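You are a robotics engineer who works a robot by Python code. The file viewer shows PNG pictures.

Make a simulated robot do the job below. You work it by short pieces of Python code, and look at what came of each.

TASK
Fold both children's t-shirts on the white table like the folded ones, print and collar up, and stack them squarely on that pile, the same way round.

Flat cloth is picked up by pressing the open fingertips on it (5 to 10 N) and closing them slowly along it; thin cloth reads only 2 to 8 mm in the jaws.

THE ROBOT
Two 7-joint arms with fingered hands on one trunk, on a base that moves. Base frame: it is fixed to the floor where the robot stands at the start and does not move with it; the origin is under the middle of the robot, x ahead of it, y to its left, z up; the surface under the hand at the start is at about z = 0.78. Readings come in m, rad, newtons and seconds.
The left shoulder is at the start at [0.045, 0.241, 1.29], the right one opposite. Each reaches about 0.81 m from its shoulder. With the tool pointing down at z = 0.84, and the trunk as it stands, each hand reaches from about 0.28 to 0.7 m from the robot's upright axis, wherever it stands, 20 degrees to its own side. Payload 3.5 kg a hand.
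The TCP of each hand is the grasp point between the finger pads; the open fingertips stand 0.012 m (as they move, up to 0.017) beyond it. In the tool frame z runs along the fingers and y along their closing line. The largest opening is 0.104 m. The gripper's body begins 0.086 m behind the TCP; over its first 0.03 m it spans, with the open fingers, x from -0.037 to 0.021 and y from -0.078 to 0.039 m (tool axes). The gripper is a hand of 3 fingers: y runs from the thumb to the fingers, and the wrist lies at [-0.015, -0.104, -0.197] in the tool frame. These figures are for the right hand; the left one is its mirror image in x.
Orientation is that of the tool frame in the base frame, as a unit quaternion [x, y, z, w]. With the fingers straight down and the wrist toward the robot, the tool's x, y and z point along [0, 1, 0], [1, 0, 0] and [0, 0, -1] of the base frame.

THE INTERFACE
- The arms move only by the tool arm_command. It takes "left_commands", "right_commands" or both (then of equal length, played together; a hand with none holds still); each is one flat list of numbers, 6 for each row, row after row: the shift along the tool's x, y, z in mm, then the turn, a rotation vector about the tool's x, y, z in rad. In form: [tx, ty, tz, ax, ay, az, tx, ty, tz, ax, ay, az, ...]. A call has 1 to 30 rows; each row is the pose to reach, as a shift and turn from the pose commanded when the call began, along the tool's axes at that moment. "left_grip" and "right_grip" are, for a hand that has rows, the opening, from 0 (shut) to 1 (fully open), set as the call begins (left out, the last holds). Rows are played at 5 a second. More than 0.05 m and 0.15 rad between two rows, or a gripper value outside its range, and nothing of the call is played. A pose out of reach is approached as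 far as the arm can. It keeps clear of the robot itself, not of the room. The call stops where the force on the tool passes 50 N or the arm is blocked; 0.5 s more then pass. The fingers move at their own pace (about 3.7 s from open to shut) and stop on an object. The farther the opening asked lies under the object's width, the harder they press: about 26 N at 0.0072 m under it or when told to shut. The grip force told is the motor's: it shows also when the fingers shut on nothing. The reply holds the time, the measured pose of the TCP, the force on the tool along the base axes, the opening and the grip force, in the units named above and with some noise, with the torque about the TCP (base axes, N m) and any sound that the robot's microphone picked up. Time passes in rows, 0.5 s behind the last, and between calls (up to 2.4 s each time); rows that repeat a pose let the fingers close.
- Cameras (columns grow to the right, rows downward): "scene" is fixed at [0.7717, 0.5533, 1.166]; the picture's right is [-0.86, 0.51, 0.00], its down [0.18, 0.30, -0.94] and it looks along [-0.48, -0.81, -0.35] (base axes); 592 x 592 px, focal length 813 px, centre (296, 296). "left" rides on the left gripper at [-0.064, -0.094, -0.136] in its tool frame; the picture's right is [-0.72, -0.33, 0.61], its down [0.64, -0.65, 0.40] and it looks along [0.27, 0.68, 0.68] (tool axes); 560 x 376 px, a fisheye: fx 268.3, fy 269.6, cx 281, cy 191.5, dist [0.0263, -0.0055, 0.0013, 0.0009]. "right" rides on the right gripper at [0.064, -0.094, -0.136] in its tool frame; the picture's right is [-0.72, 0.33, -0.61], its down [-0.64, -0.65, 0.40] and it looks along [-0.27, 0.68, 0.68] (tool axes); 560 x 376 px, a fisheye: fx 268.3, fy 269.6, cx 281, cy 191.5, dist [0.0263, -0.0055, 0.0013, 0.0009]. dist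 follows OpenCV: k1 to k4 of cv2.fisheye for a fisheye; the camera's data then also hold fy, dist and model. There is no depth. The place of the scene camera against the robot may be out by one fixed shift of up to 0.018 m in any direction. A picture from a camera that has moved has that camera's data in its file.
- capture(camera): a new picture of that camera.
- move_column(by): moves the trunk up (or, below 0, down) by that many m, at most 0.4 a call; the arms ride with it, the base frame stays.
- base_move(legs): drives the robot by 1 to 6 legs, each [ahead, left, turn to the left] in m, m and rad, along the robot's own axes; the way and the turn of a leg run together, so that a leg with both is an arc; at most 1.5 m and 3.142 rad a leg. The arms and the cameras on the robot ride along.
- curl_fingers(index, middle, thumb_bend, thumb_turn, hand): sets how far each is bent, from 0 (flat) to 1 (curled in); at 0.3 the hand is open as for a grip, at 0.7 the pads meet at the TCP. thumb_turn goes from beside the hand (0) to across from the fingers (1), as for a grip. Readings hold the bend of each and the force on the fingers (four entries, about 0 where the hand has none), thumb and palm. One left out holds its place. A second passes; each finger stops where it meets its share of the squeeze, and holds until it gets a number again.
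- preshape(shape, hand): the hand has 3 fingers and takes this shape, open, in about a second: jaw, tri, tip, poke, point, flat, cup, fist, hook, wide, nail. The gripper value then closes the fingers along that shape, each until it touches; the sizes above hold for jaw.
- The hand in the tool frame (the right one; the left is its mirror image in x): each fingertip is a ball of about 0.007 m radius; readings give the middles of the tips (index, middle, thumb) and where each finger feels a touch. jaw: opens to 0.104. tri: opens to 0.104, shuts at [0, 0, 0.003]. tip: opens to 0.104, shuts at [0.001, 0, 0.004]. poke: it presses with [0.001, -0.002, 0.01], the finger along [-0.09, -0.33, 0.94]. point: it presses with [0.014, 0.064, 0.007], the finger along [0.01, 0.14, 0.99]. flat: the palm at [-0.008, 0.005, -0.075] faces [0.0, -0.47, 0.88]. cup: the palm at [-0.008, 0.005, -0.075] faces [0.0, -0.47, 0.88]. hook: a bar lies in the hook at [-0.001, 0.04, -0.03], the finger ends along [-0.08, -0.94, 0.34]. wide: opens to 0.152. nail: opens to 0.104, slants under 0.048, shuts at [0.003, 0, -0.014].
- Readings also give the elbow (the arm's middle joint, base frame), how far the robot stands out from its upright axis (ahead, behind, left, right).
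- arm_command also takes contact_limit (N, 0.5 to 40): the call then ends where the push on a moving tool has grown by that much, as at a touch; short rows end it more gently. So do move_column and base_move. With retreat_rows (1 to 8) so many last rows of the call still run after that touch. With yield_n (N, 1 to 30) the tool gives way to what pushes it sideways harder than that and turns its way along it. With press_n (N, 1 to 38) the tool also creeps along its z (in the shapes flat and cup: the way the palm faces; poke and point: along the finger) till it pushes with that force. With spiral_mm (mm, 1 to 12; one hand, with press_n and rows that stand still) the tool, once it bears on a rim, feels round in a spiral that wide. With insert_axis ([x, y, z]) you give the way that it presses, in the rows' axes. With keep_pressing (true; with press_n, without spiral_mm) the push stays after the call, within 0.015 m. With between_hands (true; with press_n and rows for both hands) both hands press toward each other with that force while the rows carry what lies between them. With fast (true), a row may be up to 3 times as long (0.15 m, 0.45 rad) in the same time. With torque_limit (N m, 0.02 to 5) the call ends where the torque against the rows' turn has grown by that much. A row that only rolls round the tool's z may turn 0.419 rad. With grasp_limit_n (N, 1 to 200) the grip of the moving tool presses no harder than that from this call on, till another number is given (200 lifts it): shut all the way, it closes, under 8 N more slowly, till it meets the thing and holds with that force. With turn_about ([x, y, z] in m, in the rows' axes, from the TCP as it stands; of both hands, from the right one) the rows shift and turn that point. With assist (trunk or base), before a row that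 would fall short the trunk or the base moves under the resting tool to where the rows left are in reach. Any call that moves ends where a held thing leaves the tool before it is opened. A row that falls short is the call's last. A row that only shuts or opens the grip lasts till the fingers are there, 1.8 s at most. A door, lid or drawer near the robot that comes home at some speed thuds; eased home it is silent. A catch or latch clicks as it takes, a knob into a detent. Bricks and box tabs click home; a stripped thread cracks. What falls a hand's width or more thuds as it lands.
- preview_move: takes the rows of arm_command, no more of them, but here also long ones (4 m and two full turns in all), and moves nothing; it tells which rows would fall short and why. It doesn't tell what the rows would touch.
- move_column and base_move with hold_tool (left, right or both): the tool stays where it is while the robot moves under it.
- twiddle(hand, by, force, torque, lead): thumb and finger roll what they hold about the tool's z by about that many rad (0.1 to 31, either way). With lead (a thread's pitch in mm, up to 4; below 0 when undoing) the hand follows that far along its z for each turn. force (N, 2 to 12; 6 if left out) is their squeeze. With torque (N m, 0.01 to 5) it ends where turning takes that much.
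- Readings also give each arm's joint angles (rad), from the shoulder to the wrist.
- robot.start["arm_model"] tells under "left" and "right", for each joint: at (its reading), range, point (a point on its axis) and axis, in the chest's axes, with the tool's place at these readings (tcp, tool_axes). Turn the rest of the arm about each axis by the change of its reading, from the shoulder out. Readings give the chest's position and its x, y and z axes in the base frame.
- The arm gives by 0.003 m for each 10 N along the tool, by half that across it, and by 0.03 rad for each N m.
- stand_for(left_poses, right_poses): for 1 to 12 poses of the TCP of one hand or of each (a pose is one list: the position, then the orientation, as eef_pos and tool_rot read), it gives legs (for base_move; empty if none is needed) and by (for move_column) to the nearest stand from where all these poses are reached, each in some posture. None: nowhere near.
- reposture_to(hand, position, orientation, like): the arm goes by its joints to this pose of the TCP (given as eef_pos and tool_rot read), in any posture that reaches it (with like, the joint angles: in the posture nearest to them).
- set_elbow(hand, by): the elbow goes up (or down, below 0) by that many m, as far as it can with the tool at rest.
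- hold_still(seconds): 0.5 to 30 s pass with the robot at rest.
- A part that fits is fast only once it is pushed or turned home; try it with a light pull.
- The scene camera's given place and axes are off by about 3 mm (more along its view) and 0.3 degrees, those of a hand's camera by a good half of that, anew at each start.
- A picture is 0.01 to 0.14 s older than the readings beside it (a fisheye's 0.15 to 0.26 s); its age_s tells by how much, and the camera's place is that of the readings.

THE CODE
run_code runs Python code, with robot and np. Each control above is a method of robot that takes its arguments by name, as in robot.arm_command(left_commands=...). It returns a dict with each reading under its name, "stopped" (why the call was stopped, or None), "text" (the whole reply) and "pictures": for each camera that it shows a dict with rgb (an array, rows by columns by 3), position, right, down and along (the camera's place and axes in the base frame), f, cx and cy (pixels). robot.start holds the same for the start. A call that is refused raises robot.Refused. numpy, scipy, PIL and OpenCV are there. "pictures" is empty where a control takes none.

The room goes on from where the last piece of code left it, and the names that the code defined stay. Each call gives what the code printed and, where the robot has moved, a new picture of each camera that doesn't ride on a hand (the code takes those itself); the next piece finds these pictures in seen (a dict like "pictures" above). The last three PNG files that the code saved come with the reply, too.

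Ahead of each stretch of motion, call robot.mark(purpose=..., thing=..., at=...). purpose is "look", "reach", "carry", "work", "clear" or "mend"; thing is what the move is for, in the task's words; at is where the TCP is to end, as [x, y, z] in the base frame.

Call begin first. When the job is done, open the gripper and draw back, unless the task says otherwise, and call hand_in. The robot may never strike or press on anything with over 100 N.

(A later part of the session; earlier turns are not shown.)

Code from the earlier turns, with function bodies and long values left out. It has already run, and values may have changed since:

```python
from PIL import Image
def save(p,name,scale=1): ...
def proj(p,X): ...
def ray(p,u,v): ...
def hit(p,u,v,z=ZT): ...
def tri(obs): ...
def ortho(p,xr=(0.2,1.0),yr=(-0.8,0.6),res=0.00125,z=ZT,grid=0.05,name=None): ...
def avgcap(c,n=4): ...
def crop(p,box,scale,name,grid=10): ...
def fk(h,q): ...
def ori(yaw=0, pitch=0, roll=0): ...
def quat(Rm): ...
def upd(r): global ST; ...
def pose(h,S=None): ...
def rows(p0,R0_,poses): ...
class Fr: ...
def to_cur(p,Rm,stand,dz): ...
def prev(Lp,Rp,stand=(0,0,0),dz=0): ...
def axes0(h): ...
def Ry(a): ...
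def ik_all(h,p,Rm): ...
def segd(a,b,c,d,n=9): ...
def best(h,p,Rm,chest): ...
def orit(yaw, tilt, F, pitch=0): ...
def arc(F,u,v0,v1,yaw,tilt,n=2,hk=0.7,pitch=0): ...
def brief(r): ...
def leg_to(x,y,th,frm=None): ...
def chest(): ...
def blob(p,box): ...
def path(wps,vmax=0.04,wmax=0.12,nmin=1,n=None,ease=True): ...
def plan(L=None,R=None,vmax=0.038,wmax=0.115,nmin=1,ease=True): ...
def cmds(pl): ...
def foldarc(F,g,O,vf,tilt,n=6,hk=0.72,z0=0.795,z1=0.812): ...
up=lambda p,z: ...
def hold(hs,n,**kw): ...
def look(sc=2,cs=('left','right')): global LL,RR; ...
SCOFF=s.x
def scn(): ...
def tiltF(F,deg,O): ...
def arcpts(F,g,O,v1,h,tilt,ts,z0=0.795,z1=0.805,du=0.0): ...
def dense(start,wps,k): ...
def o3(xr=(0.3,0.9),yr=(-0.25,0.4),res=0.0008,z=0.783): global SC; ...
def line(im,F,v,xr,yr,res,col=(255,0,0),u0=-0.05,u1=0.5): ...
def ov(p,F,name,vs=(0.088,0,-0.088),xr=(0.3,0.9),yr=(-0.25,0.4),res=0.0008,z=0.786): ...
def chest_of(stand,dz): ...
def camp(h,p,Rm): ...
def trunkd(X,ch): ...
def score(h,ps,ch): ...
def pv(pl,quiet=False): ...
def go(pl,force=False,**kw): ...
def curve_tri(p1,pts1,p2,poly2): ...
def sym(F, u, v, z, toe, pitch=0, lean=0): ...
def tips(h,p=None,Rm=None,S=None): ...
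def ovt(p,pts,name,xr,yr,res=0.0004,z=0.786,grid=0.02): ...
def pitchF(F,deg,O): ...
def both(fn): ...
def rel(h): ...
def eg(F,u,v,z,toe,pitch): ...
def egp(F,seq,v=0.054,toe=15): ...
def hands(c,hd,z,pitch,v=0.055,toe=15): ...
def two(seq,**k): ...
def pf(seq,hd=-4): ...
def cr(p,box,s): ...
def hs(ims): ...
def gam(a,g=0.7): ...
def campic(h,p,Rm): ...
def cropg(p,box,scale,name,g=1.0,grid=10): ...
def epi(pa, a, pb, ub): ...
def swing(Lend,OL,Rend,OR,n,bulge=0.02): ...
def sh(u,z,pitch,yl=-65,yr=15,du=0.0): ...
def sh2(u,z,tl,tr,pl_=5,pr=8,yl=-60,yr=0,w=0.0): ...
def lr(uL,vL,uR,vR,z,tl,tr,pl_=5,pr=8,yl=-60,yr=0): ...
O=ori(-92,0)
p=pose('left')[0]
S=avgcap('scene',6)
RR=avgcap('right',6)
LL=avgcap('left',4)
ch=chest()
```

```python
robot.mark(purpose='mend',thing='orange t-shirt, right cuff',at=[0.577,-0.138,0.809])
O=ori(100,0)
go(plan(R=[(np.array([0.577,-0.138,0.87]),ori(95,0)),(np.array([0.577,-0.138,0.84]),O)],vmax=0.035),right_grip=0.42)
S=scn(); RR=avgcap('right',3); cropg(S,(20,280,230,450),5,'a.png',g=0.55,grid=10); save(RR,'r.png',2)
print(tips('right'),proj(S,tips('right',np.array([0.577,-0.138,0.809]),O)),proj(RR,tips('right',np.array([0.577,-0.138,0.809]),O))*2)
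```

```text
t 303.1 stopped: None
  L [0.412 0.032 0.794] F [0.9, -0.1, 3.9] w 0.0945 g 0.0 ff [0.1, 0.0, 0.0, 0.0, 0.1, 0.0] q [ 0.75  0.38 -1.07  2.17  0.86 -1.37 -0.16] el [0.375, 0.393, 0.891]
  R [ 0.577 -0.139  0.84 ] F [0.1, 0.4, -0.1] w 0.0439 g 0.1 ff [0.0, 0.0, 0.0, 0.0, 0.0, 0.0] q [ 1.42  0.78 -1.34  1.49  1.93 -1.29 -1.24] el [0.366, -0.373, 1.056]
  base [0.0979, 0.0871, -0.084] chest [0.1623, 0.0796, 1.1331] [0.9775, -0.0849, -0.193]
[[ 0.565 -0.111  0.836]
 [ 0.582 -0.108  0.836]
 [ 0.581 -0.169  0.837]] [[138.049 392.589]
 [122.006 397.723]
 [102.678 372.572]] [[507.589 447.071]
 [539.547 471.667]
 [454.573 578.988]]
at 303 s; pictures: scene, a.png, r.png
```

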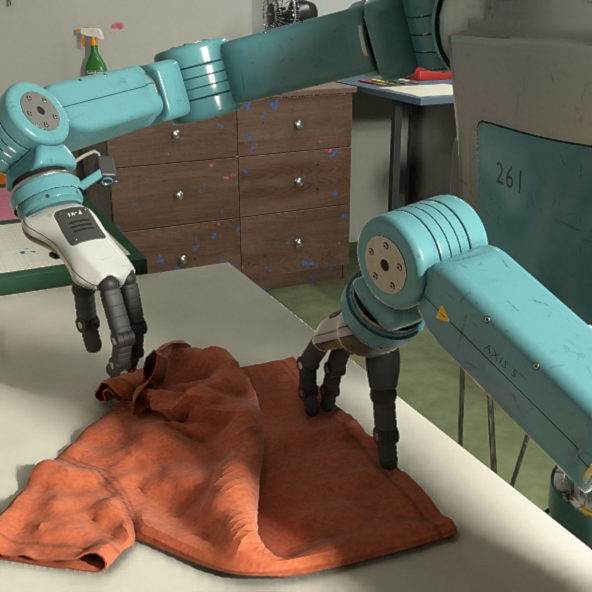

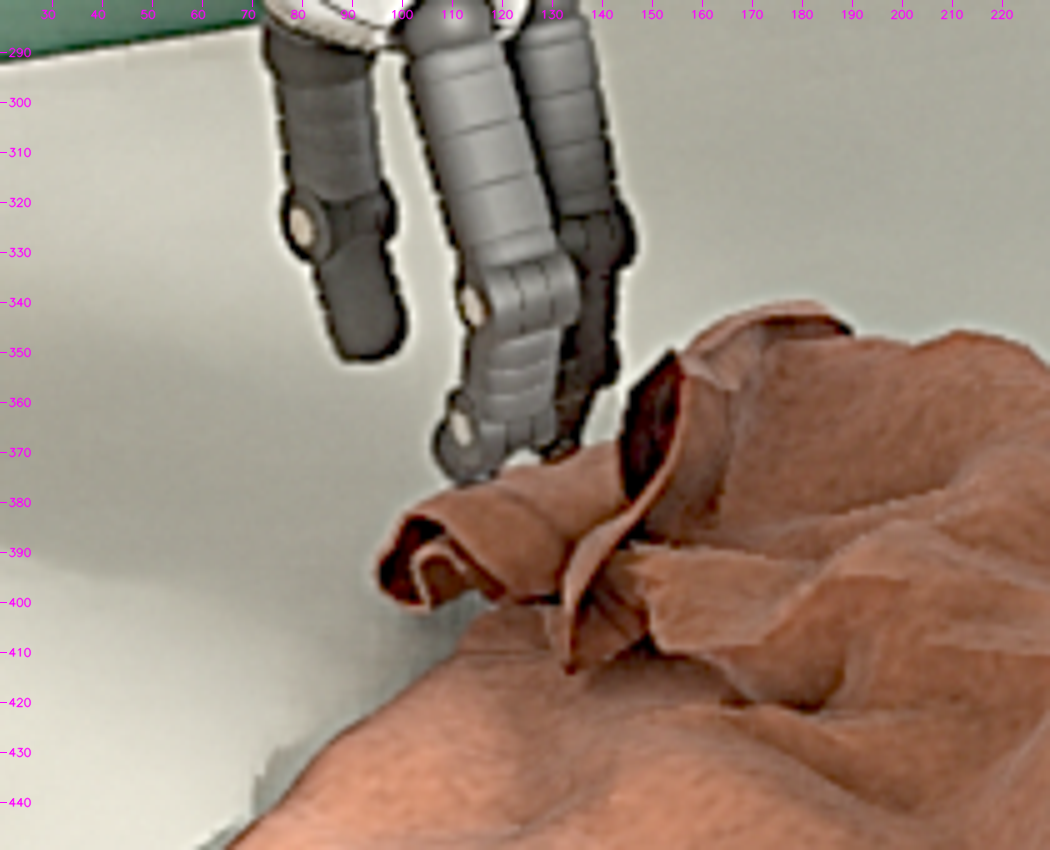

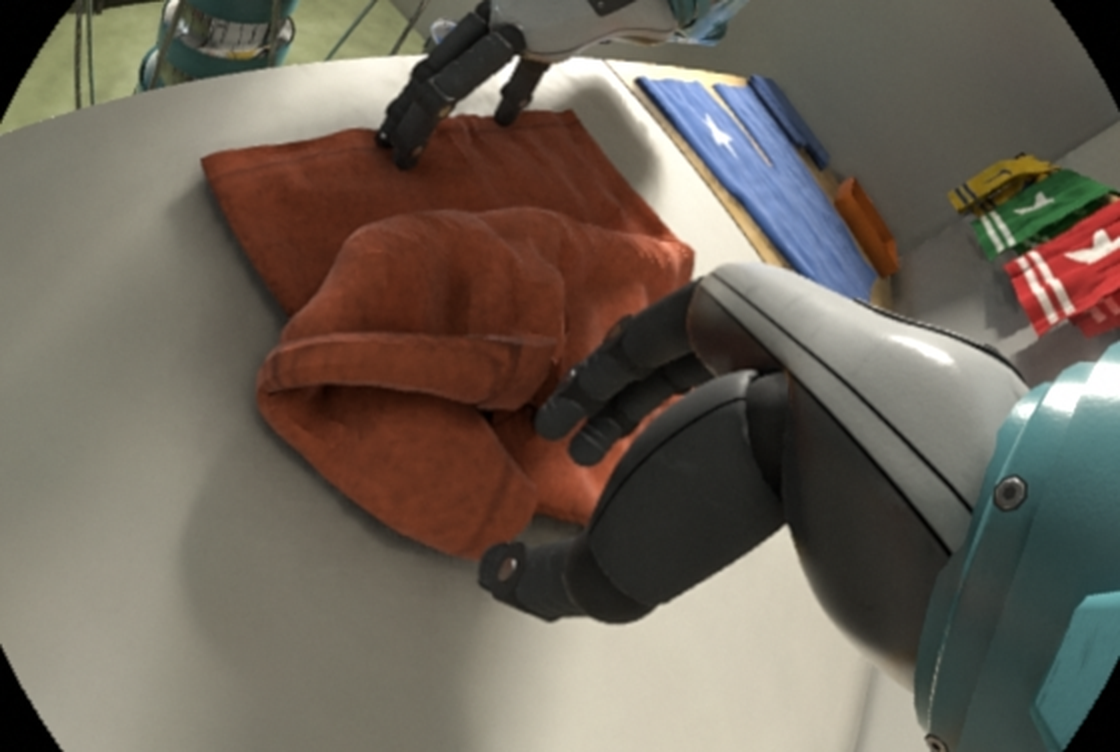

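```python
O=ori(100,0)
go(plan(R=[(np.array([0.581,-0.140,0.806]),O)],vmax=0.014))
hold(['right'],6,right_grip=0)
F=Fr((0.387,0.058),-4.5)
robot.mark(purpose='work',thing='orange t-shirt, spread the right sleeve',at=list(F(0.33,-0.225,0.82)))
pl0,Rl0=pose('left')
go(plan(L=[(np.array([0.395,0.066,pl0[2]]),ori(-87.5,0))],R=[(np.array([0.598,-0.158,0.845]),ori(75,0)),(np.array([0.645,-0.19,0.865]),ori(35,0)),(np.array([0.685,-0.197,0.85]),ori(0,0)),(F(0.33,-0.225,0.825),ori(-20,0))],vmax=0.025,wmax=0.115))
look(cs=('right',)); S=scn(); save(S,'s.png',2)
```

```text
t 304.2 stopped: None
  L [0.413 0.032 0.794] F [1.0, 0.1, 3.3] w 0.0946 g 0.1 ff [0.0, 0.0, 0.0, 0.1, 0.0, 0.0] q [ 0.75  0.38 -1.07  2.17  0.86 -1.36 -0.16] el [0.375, 0.393, 0.891]
  R [ 0.581 -0.14   0.806] F [0.3, 0.7, 0.6] w 0.0439 g 0.0 ff [0.0, 0.1, 0.0, 0.1, 0.0, 0.0] q [ 1.35  0.75 -1.35  1.42  1.91 -1.25 -1.32] el [0.367, -0.366, 1.039]
  base [0.0979, 0.0872, -0.084] chest [0.1625, 0.0798, 1.1331] [0.9775, -0.0849, -0.1932]
t 307.6 stopped: None
  L [0.413 0.032 0.794] F [1.2, -0.5, 3.1] w 0.0936 g 0.1 ff [0.0, 0.1, 0.1, 0.1, 0.0, 0.1] q [ 0.75  0.38 -1.07  2.17  0.86 -1.37 -0.16] el [0.375, 0.393, 0.891]
  R [ 0.581 -0.14   0.806] F [0.4, 0.6, 0.4] w 0.0 g 25.9 ff [0.1, 0.0, 0.0, 0.0, 0.0, 0.1] q [ 1.35  0.75 -1.35  1.42  1.91 -1.25 -1.32] el [0.366, -0.366, 1.04]
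  base [0.0979, 0.0872, -0.084] chest [0.1624, 0.0797, 1.1331] [0.9775, -0.0849, -0.1931]
t 312.3 stopped: None
  L [0.395 0.065 0.794] F [1.9, -2.1, 2.7] w 0.0918 g 0.0 ff [0.0, 0.1, 0.0, 0.1, 0.0, 0.1] q [ 0.68  0.49 -1.05  2.31  0.79 -1.37 -0.08] el [0.354, 0.426, 0.891]
  R [ 0.699 -0.192  0.826] F [0.1, 0.7, -0.3] w 0.0 g 25.8 ff [0.0, 0.1, 0.1, 0.0, 0.0, 0.0] q [ 1.43  0.69 -1.43  1.59  0.69 -1.27  1.28] el [0.383, -0.352, 1.05]
  base [0.0979, 0.0871, -0.084] chest [0.1622, 0.0796, 1.1337] [0.9776, -0.0849, -0.1925]
at 312 s; pictures: scene, r.png, s.png
```

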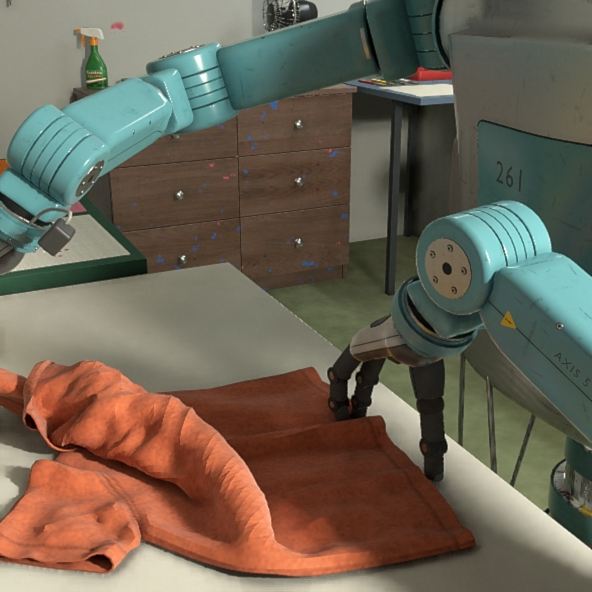

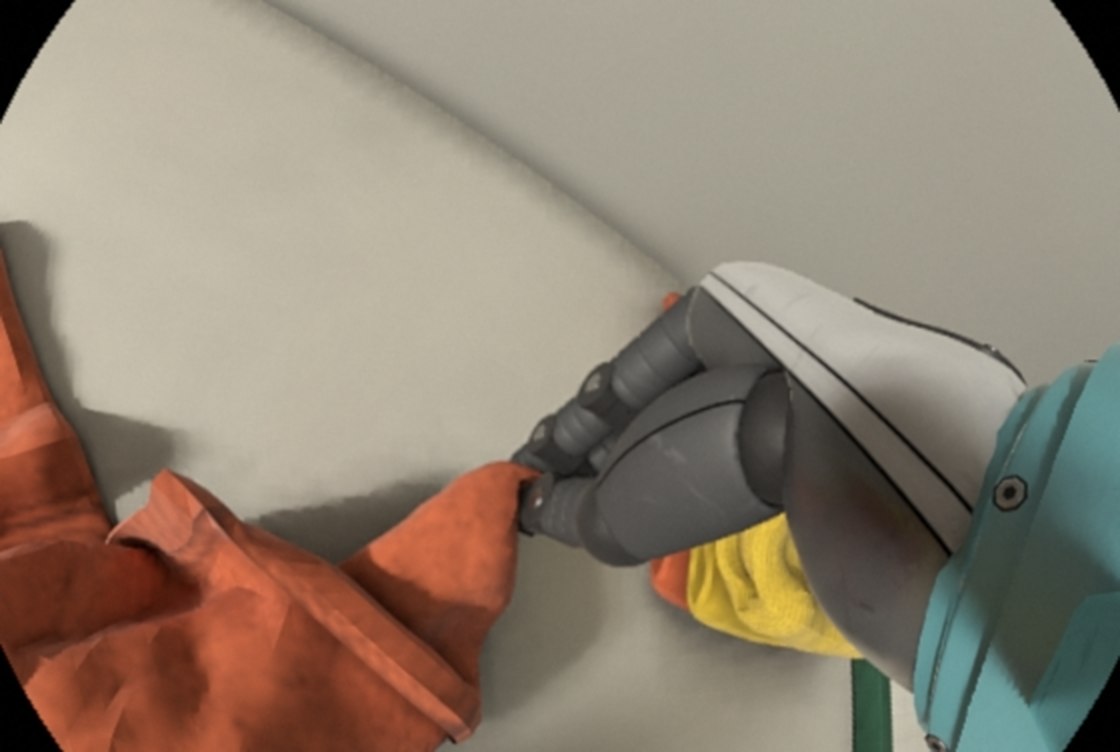

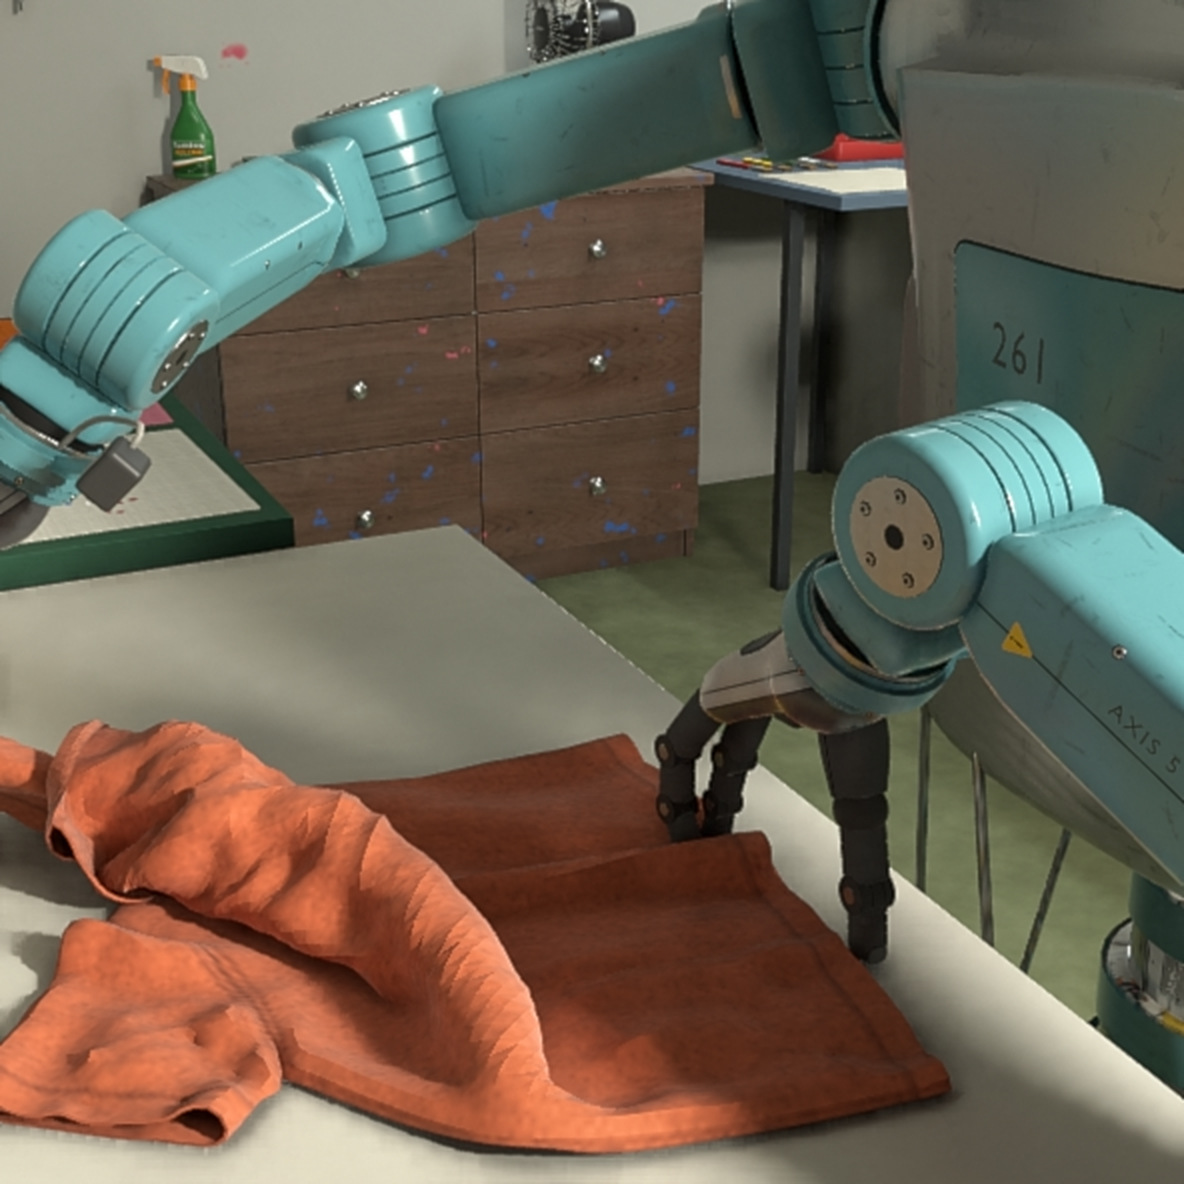

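```python
robot.mark(purpose='reach',thing='orange t-shirt, left cuff',at=[0.70,0.035,0.798])
pl0,Rl0=pose('left')
go(plan(L=[(pl0+[0.003,0,0.04],Rl0),(np.array([0.52,0.08,0.90]),ori(-82,0)),(np.array([0.66,0.05,0.885]),ori(-76,0)),(np.array([0.695,0.04,0.85]),ori(-75,0))],vmax=0.04),left_grip=0.33)
look(cs=('left',)); S=scn()
ortho(LL,xr=(0.56,0.8),yr=(-0.1,0.16),res=0.0003,z=0.79,grid=0.02,name='a.png')
ortho(S,xr=(0.33,0.8),yr=(-0.25,0.25),res=0.0006,z=0.79,grid=0.05,name='b.png');
```

```text
t 315.1 stopped: None
  L [0.695 0.041 0.848] F [-0.1, 0.3, 0.5] w 0.0341 g 0.1 ff [0.0, 0.0, 0.0, 0.0, 0.1, 0.0] q [ 1.22  0.15 -0.82  1.14  1.12 -1.3  -0.56] el [0.472, 0.318, 0.991]
  R [ 0.699 -0.192  0.826] F [0.2, 0.8, -0.3] w 0.0 g 26.5 ff [0.0, 0.0, 0.0, 0.0, 0.0, 0.0] q [ 1.43  0.69 -1.43  1.59  0.69 -1.27  1.28] el [0.383, -0.352, 1.05]
  base [0.0979, 0.0872, -0.084] chest [0.1623, 0.0797, 1.1337] [0.9776, -0.0849, -0.1926]
at 315 s; pictures: scene, l.png, a.png, b.png
```

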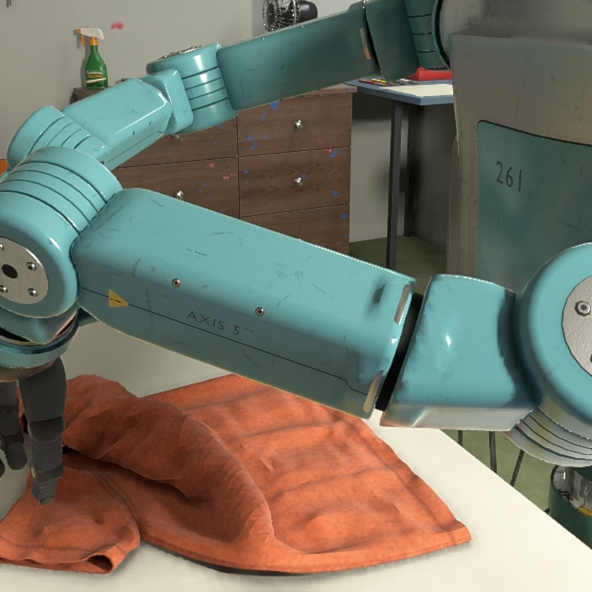

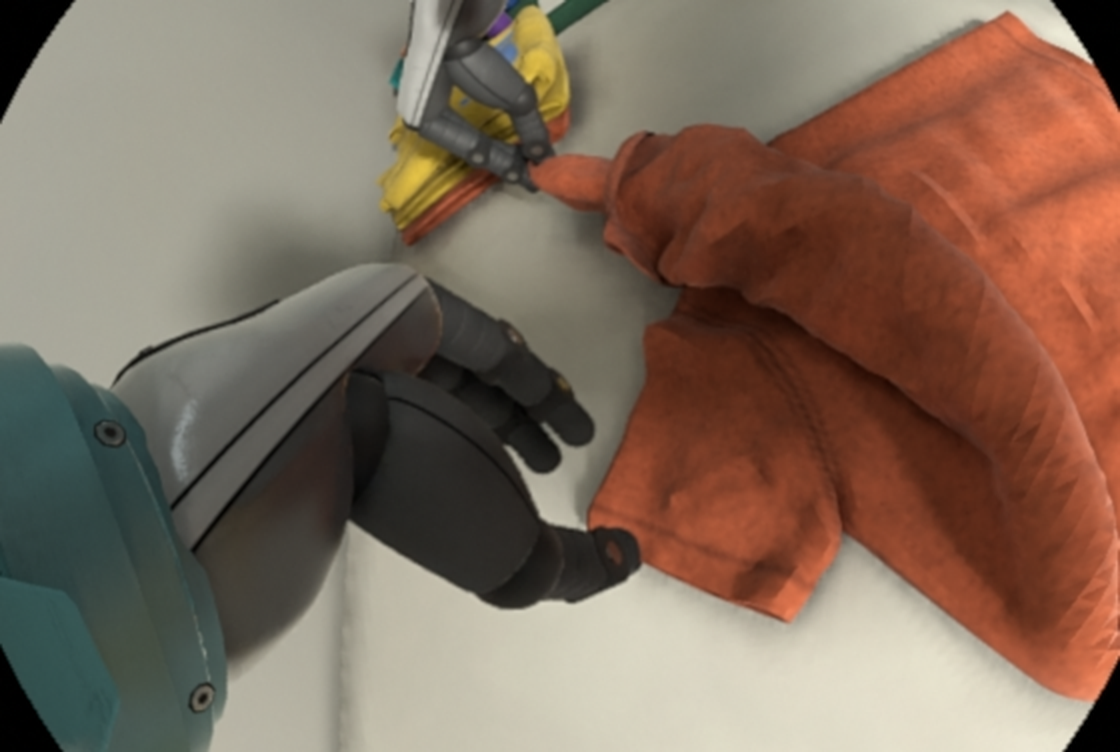

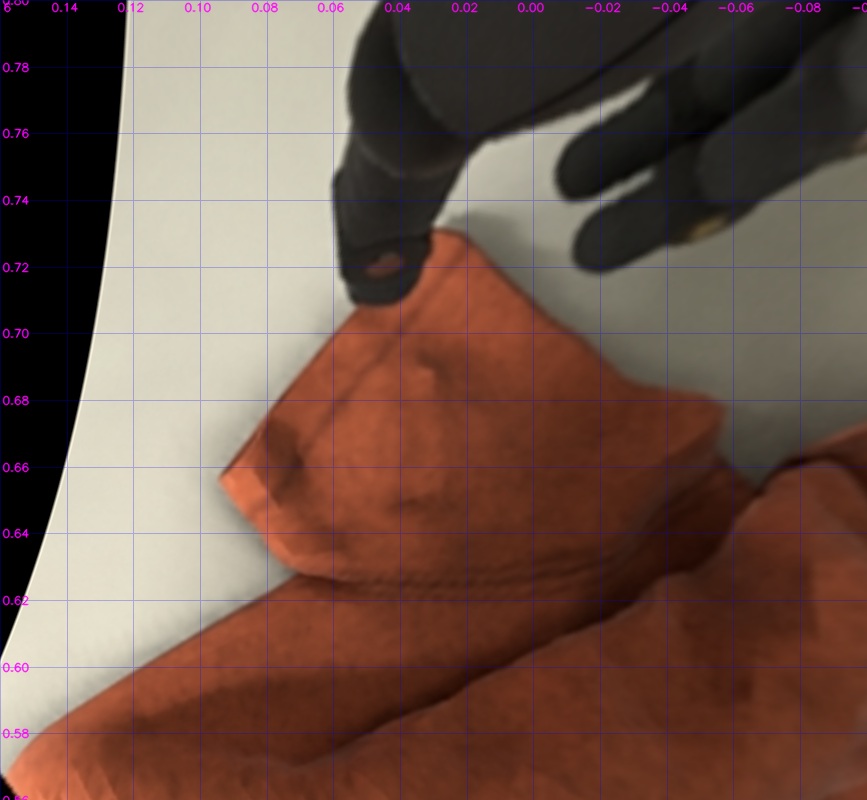

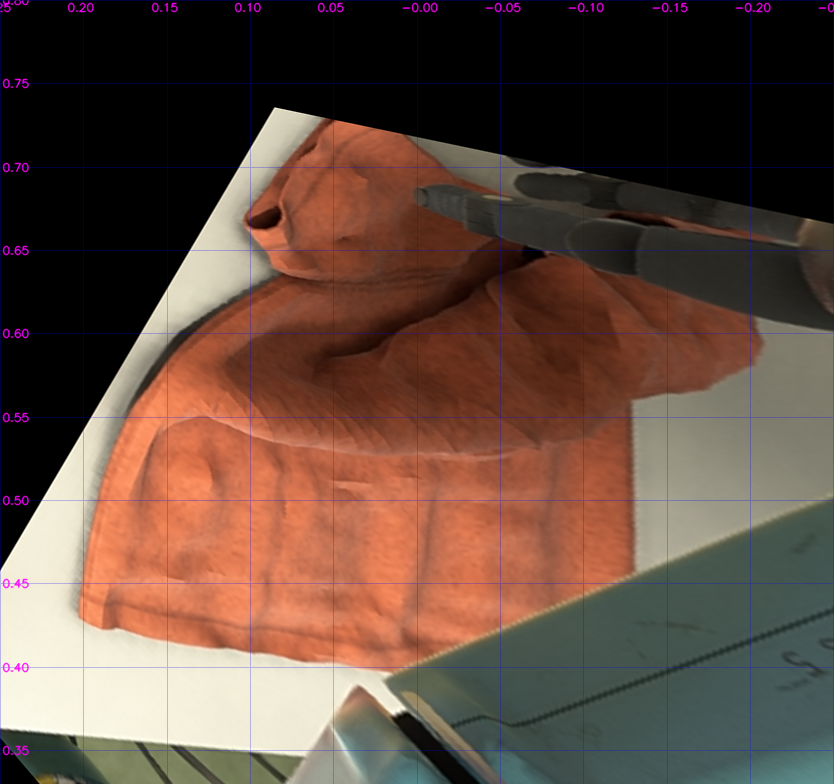

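```python
O=ori(-70,0)
go(plan(L=[(np.array([0.693,0.033,0.82]),O),(np.array([0.693,0.033,0.798]),O)],vmax=0.02))
hold(['left'],3,press_n=7); hold(['left'],3,press_n=7,left_grip=0)
F=Fr((0.405,0.033),-6)
robot.mark(purpose='work',thing='orange t-shirt, spread both sleeves',at=list(F(0.325,0.235,0.812)))
pl0,Rl0=pose('left'); p0,R0=pose('right')
Lw=[(pl0+[0.006,0.012,0.03],ori(-66,0)),(np.array([0.73,0.11,0.85]),ori(-48,0)),(np.array([0.75,0.18,0.845]),ori(-28,0)),(F(0.328,0.228,0.825),ori(-12,0))]
Rw=[(F(0.335,-0.215,0.835),ori(-25,0)),(F(0.332,-0.218,0.825),ori(-28,0))]
go(plan(L=Lw,R=Rw,vmax=0.022))
look(); S=scn(); save(S,'s.png',2)
```

```text
t 316.2 stopped: None
  L [0.693 0.033 0.797] F [0.6, -0.5, 0.7] w 0.0341 g 0.0 ff [0.0, 0.1, 0.0, 0.1, 0.0, 0.1] q [ 1.13  0.13 -0.85  1.13  1.02 -1.17 -0.49] el [0.457, 0.315, 0.966]
  R [ 0.699 -0.192  0.825] F [0.1, 0.7, -0.4] w 0.0 g 26.3 ff [0.0, 0.0, 0.0, 0.0, 0.1, 0.0] q [ 1.43  0.69 -1.43  1.59  0.69 -1.27  1.28] el [0.383, -0.352, 1.05]
  base [0.0979, 0.0872, -0.084] chest [0.1623, 0.0797, 1.1337] [0.9776, -0.0849, -0.1926]
t 317.0 stopped: None
  L [0.693 0.033 0.794] F [0.7, 0.5, 5.7] w 0.0345 g 0.1 ff [0.0, 0.0, 0.0, 0.1, 0.1, 0.0] q [ 1.12  0.13 -0.85  1.13  1.02 -1.16 -0.5 ] el [0.456, 0.314, 0.965]
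  R [ 0.698 -0.192  0.826] F [0.0, 0.9, -0.3] w 0.0 g 25.6 ff [0.0, 0.1, 0.1, 0.1, 0.1, 0.0] q [ 1.43  0.69 -1.43  1.59  0.69 -1.26  1.28] el [0.383, -0.352, 1.05]
  base [0.0979, 0.0872, -0.084] chest [0.1618, 0.0798, 1.1338] [0.9777, -0.0849, -0.1921]
t 319.6 stopped: None
  L [0.694 0.032 0.794] F [-0.5, -0.9, 6.1] w 0.0 g 26.3 ff [0.0, 0.0, 0.0, 0.1, 0.1, 0.0] q [ 1.12  0.13 -0.85  1.12  1.02 -1.16 -0.51] el [0.457, 0.314, 0.965]
  R [ 0.698 -0.192  0.826] F [0.1, 0.7, -0.2] w 0.0 g 25.7 ff [0.1, 0.1, 0.1, 0.1, 0.1, 0.0] q [ 1.43  0.69 -1.43  1.59  0.69 -1.26  1.28] el [0.383, -0.352, 1.05]
  base [0.0979, 0.0871, -0.084] chest [0.1617, 0.0797, 1.1338] [0.9777, -0.085, -0.1921]
t 322.6 stopped: None
  L [0.754 0.227 0.821] F [0.2, -0.6, 0.3] w 0.0 g 25.6 ff [0.0, 0.1, 0.1, 0.1, 0.0, 0.0] q [ 0.99  0.44 -0.66  1.48  0.52 -1.31  0.45] el [0.428, 0.412, 0.949]
  R [ 0.713 -0.218  0.825] F [-0.1, 0.7, -0.4] w 0.0 g 26.6 ff [0.0, 0.1, 0.0, 0.0, 0.1, 0.0] q [ 1.45  0.67 -1.44  1.49  0.7  -1.3   1.33] el [0.389, -0.346, 1.053]
  base [0.0979, 0.0872, -0.084] chest [0.1627, 0.0797, 1.1327] [0.9774, -0.0849, -0.1937]
at 324 s; pictures: scene, l.png, r.png, s.png
```

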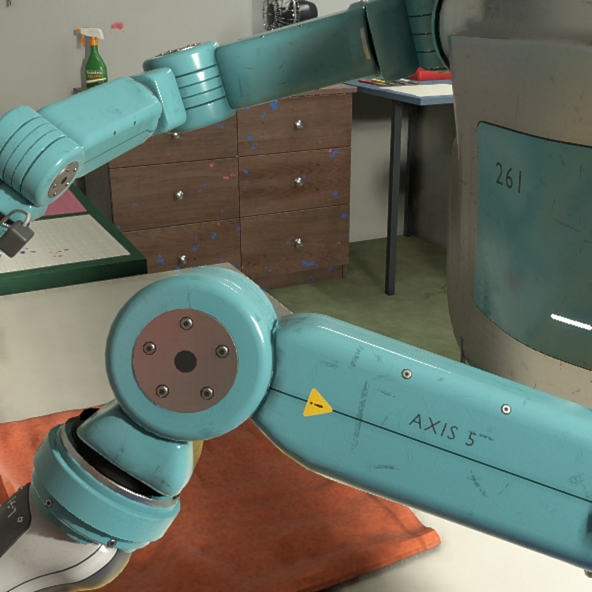

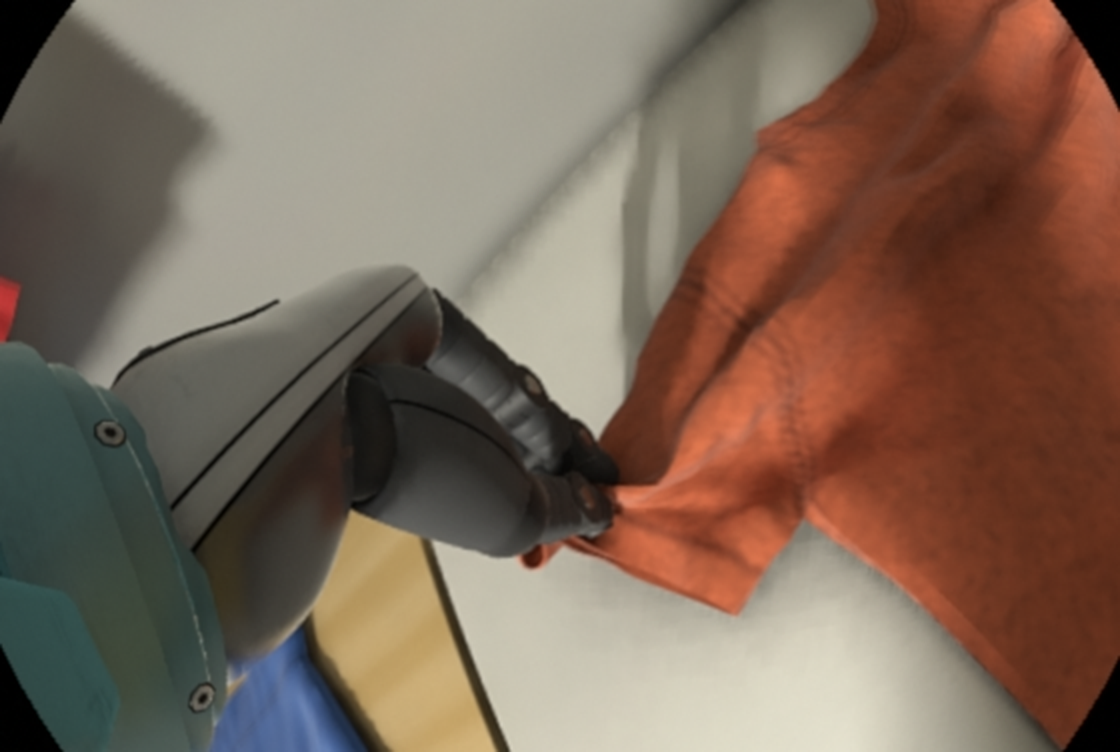

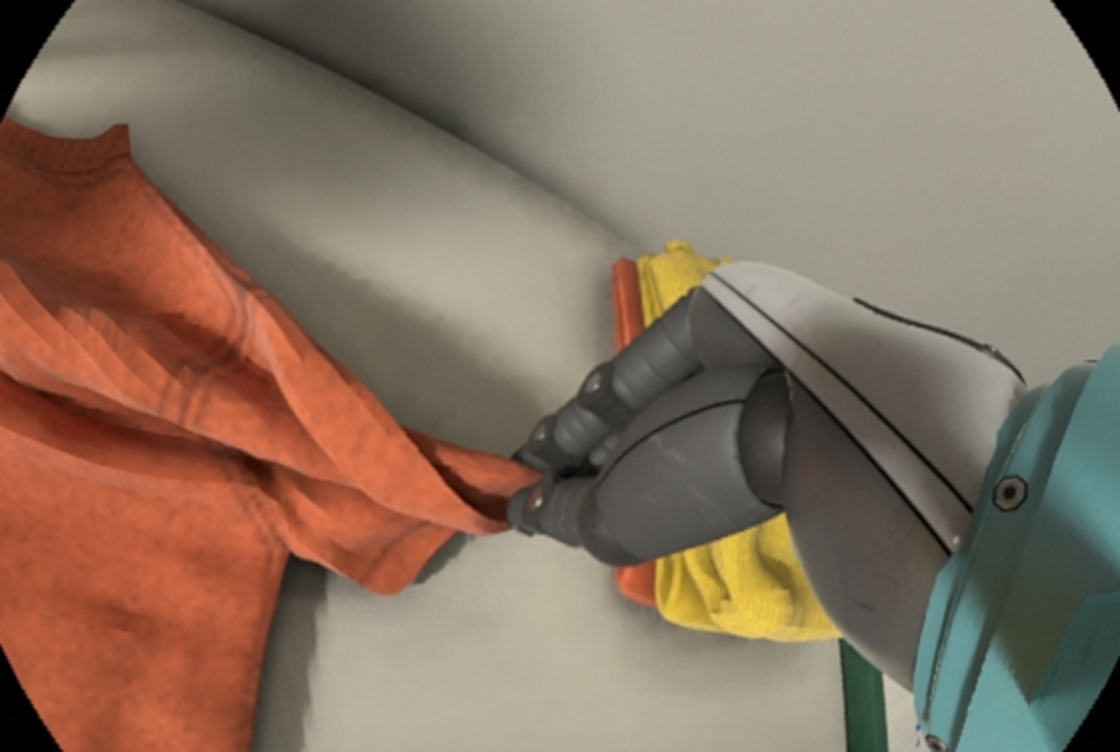

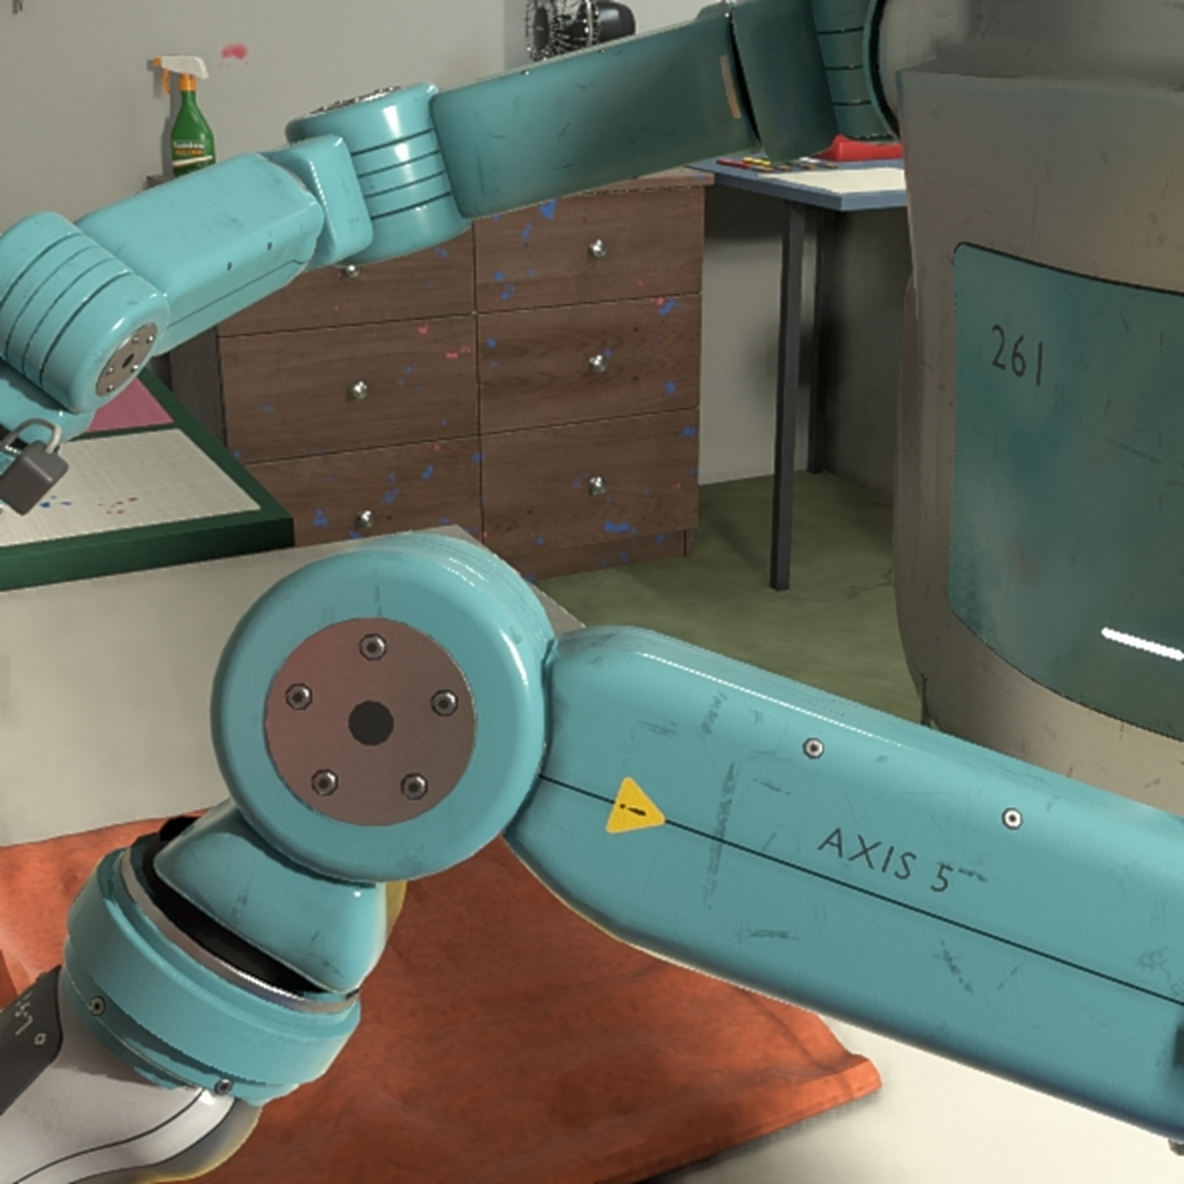

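```python
robot.mark(purpose='clear',thing='orange t-shirt, cuffs',at=[0.72,0.22,0.88])
pl0,Rl0=pose('left'); p0,R0=pose('right')
go(plan(L=[(pl0+[0.002,0.004,-0.012],ori(5,0))],R=[(p0+[0.008,0.0,-0.003],ori(20,0)),(p0+[0.016,-0.003,-0.014],ori(65,0))],wmax=0.125))
pl0,Rl0=pose('left'); p0,R0=pose('right')
Lw=[(pl0+[0,0.001,-0.001],Rl0),(pl0+[0.002,0.003,0.0],Rl0),(pl0+[0.002,0.004,0.025],Rl0),(pl0+[-0.025,0.0,0.08],ori(-10,0))]
Rw=[(p0+[0,0,-0.001],R0),(p0+[0.002,-0.001,0],R0),(p0+[0.002,0,0.025],R0),(p0+[-0.025,0.01,0.08],R0)]
go({'left':dense((pl0,Rl0),Lw,3),'right':dense((p0,R0),Rw,3)},left_grip=0.36,right_grip=0.36)
look()
```

```text
t 327.1 stopped: None
  L [0.756 0.23  0.809] F [0.3, -1.6, 0.7] w 0.0 g 25.7 ff [0.0, 0.0, 0.1, 0.1, 0.0, 0.0] q [ 0.98  0.37 -0.67  1.45  0.3  -1.41  0.73] el [0.429, 0.391, 0.941]
  R [ 0.729 -0.221  0.81 ] F [0.3, 1.5, -0.5] w 0.0 g 26.0 ff [0.0, 0.1, 0.0, 0.0, 0.1, 0.1] q [ 1.46  0.44 -1.2   0.54  1.86 -1.23 -1.31] el [0.425, -0.289, 1.052]
  base [0.0979, 0.0872, -0.084] chest [0.1627, 0.0799, 1.133] [0.9774, -0.085, -0.1934]
t 330.7 stopped: None
  L [0.73  0.231 0.889] F [0.1, -0.3, -0.2] w 0.0373 g 0.1 ff [0.1, 0.0, 0.0, 0.1, 0.0, 0.1] q [ 1.05  0.48 -0.62  1.67  0.55 -1.53  0.52] el [0.435, 0.423, 0.966]
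  R [ 0.703 -0.211  0.891] F [0.2, 0.2, -0.5] w 0.0374 g 0.1 ff [0.0, 0.1, 0.0, 0.0, 0.0, 0.0] q [ 1.54  0.67 -1.26  1.02  1.86 -1.23 -0.99] el [0.3949, -0.348, 1.081]
  base [0.0979, 0.0872, -0.084] chest [0.1624, 0.0796, 1.1328] [0.9774, -0.0849, -0.1934]
at 331 s; pictures: scene, l.png, r.png
```

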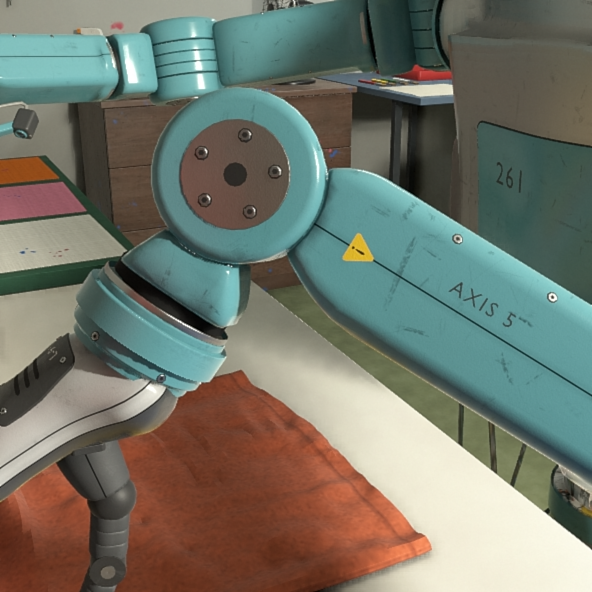

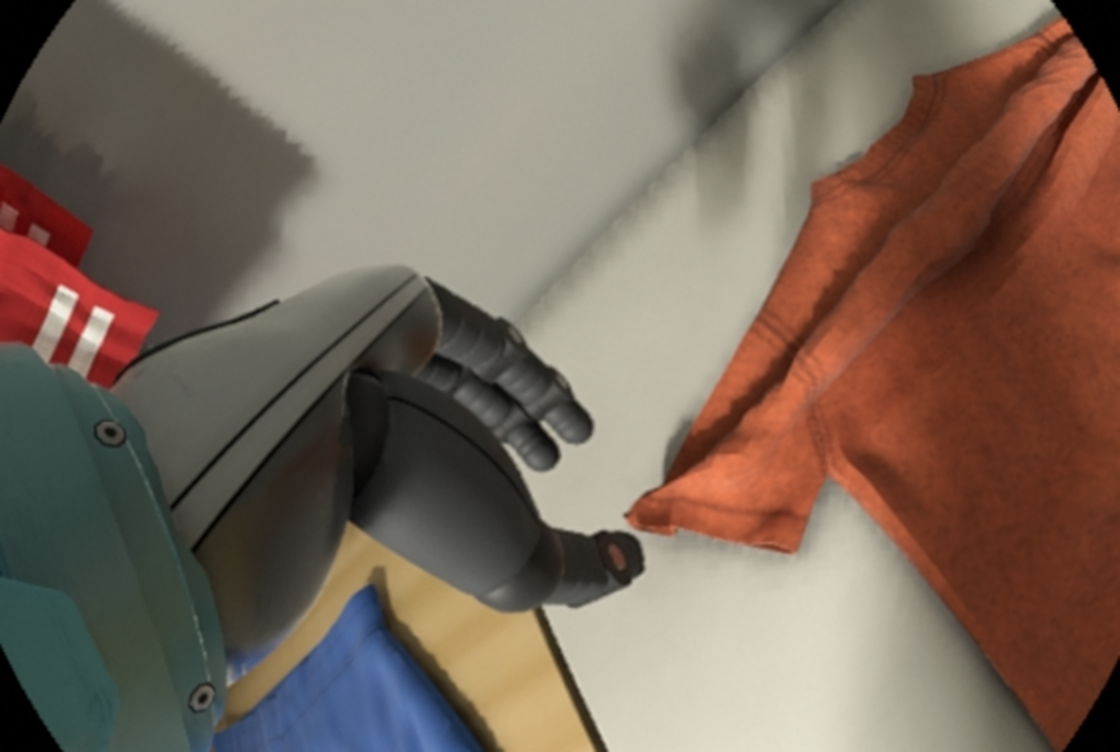

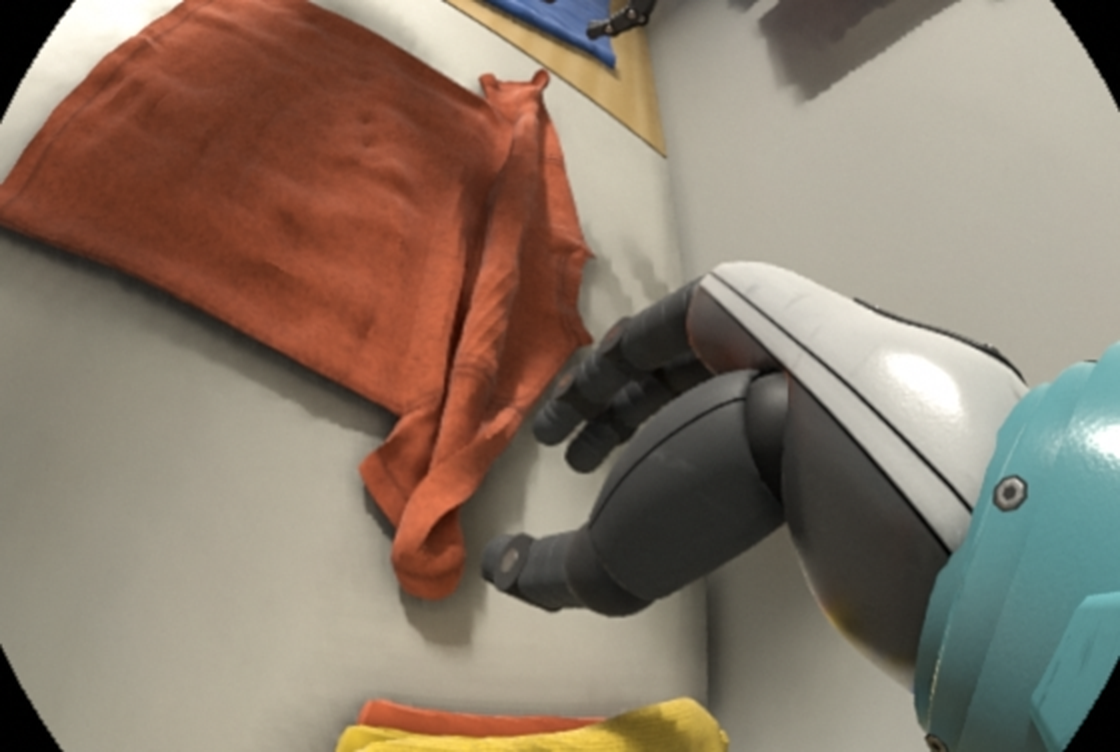

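```python
S=scn()
ortho(LL,xr=(0.38,0.92),yr=(-0.3,0.32),res=0.0006,z=0.788,name='a.png')
ortho(RR,xr=(0.38,0.92),yr=(-0.3,0.32),res=0.0006,z=0.788,name='b.png')
cropg(RR,(160,20,310,310),4,'c.png',g=0.65,grid=20)
print(hit(S,432,549,0.785),hit(S,241,372,0.785))
print('collar L',tri([(LL,406,92),(RR,296,129)]),'collar R',tri([(LL,457,38),(RR,296,170)]))
```

```text
[0.457 0.192 0.785] [ 0.443 -0.138  0.785]
collar L (array([0.826, 0.042, 0.787]), [np.float64(0.0006938976218317075), np.float64(0.0006938976218321964)]) collar R (array([ 0.808, -0.057,  0.8  ]), [np.float64(0.0009790963506016582), np.float64(0.0009790963506013206)])
at 331 s; pictures: a.png, b.png, c.png
```

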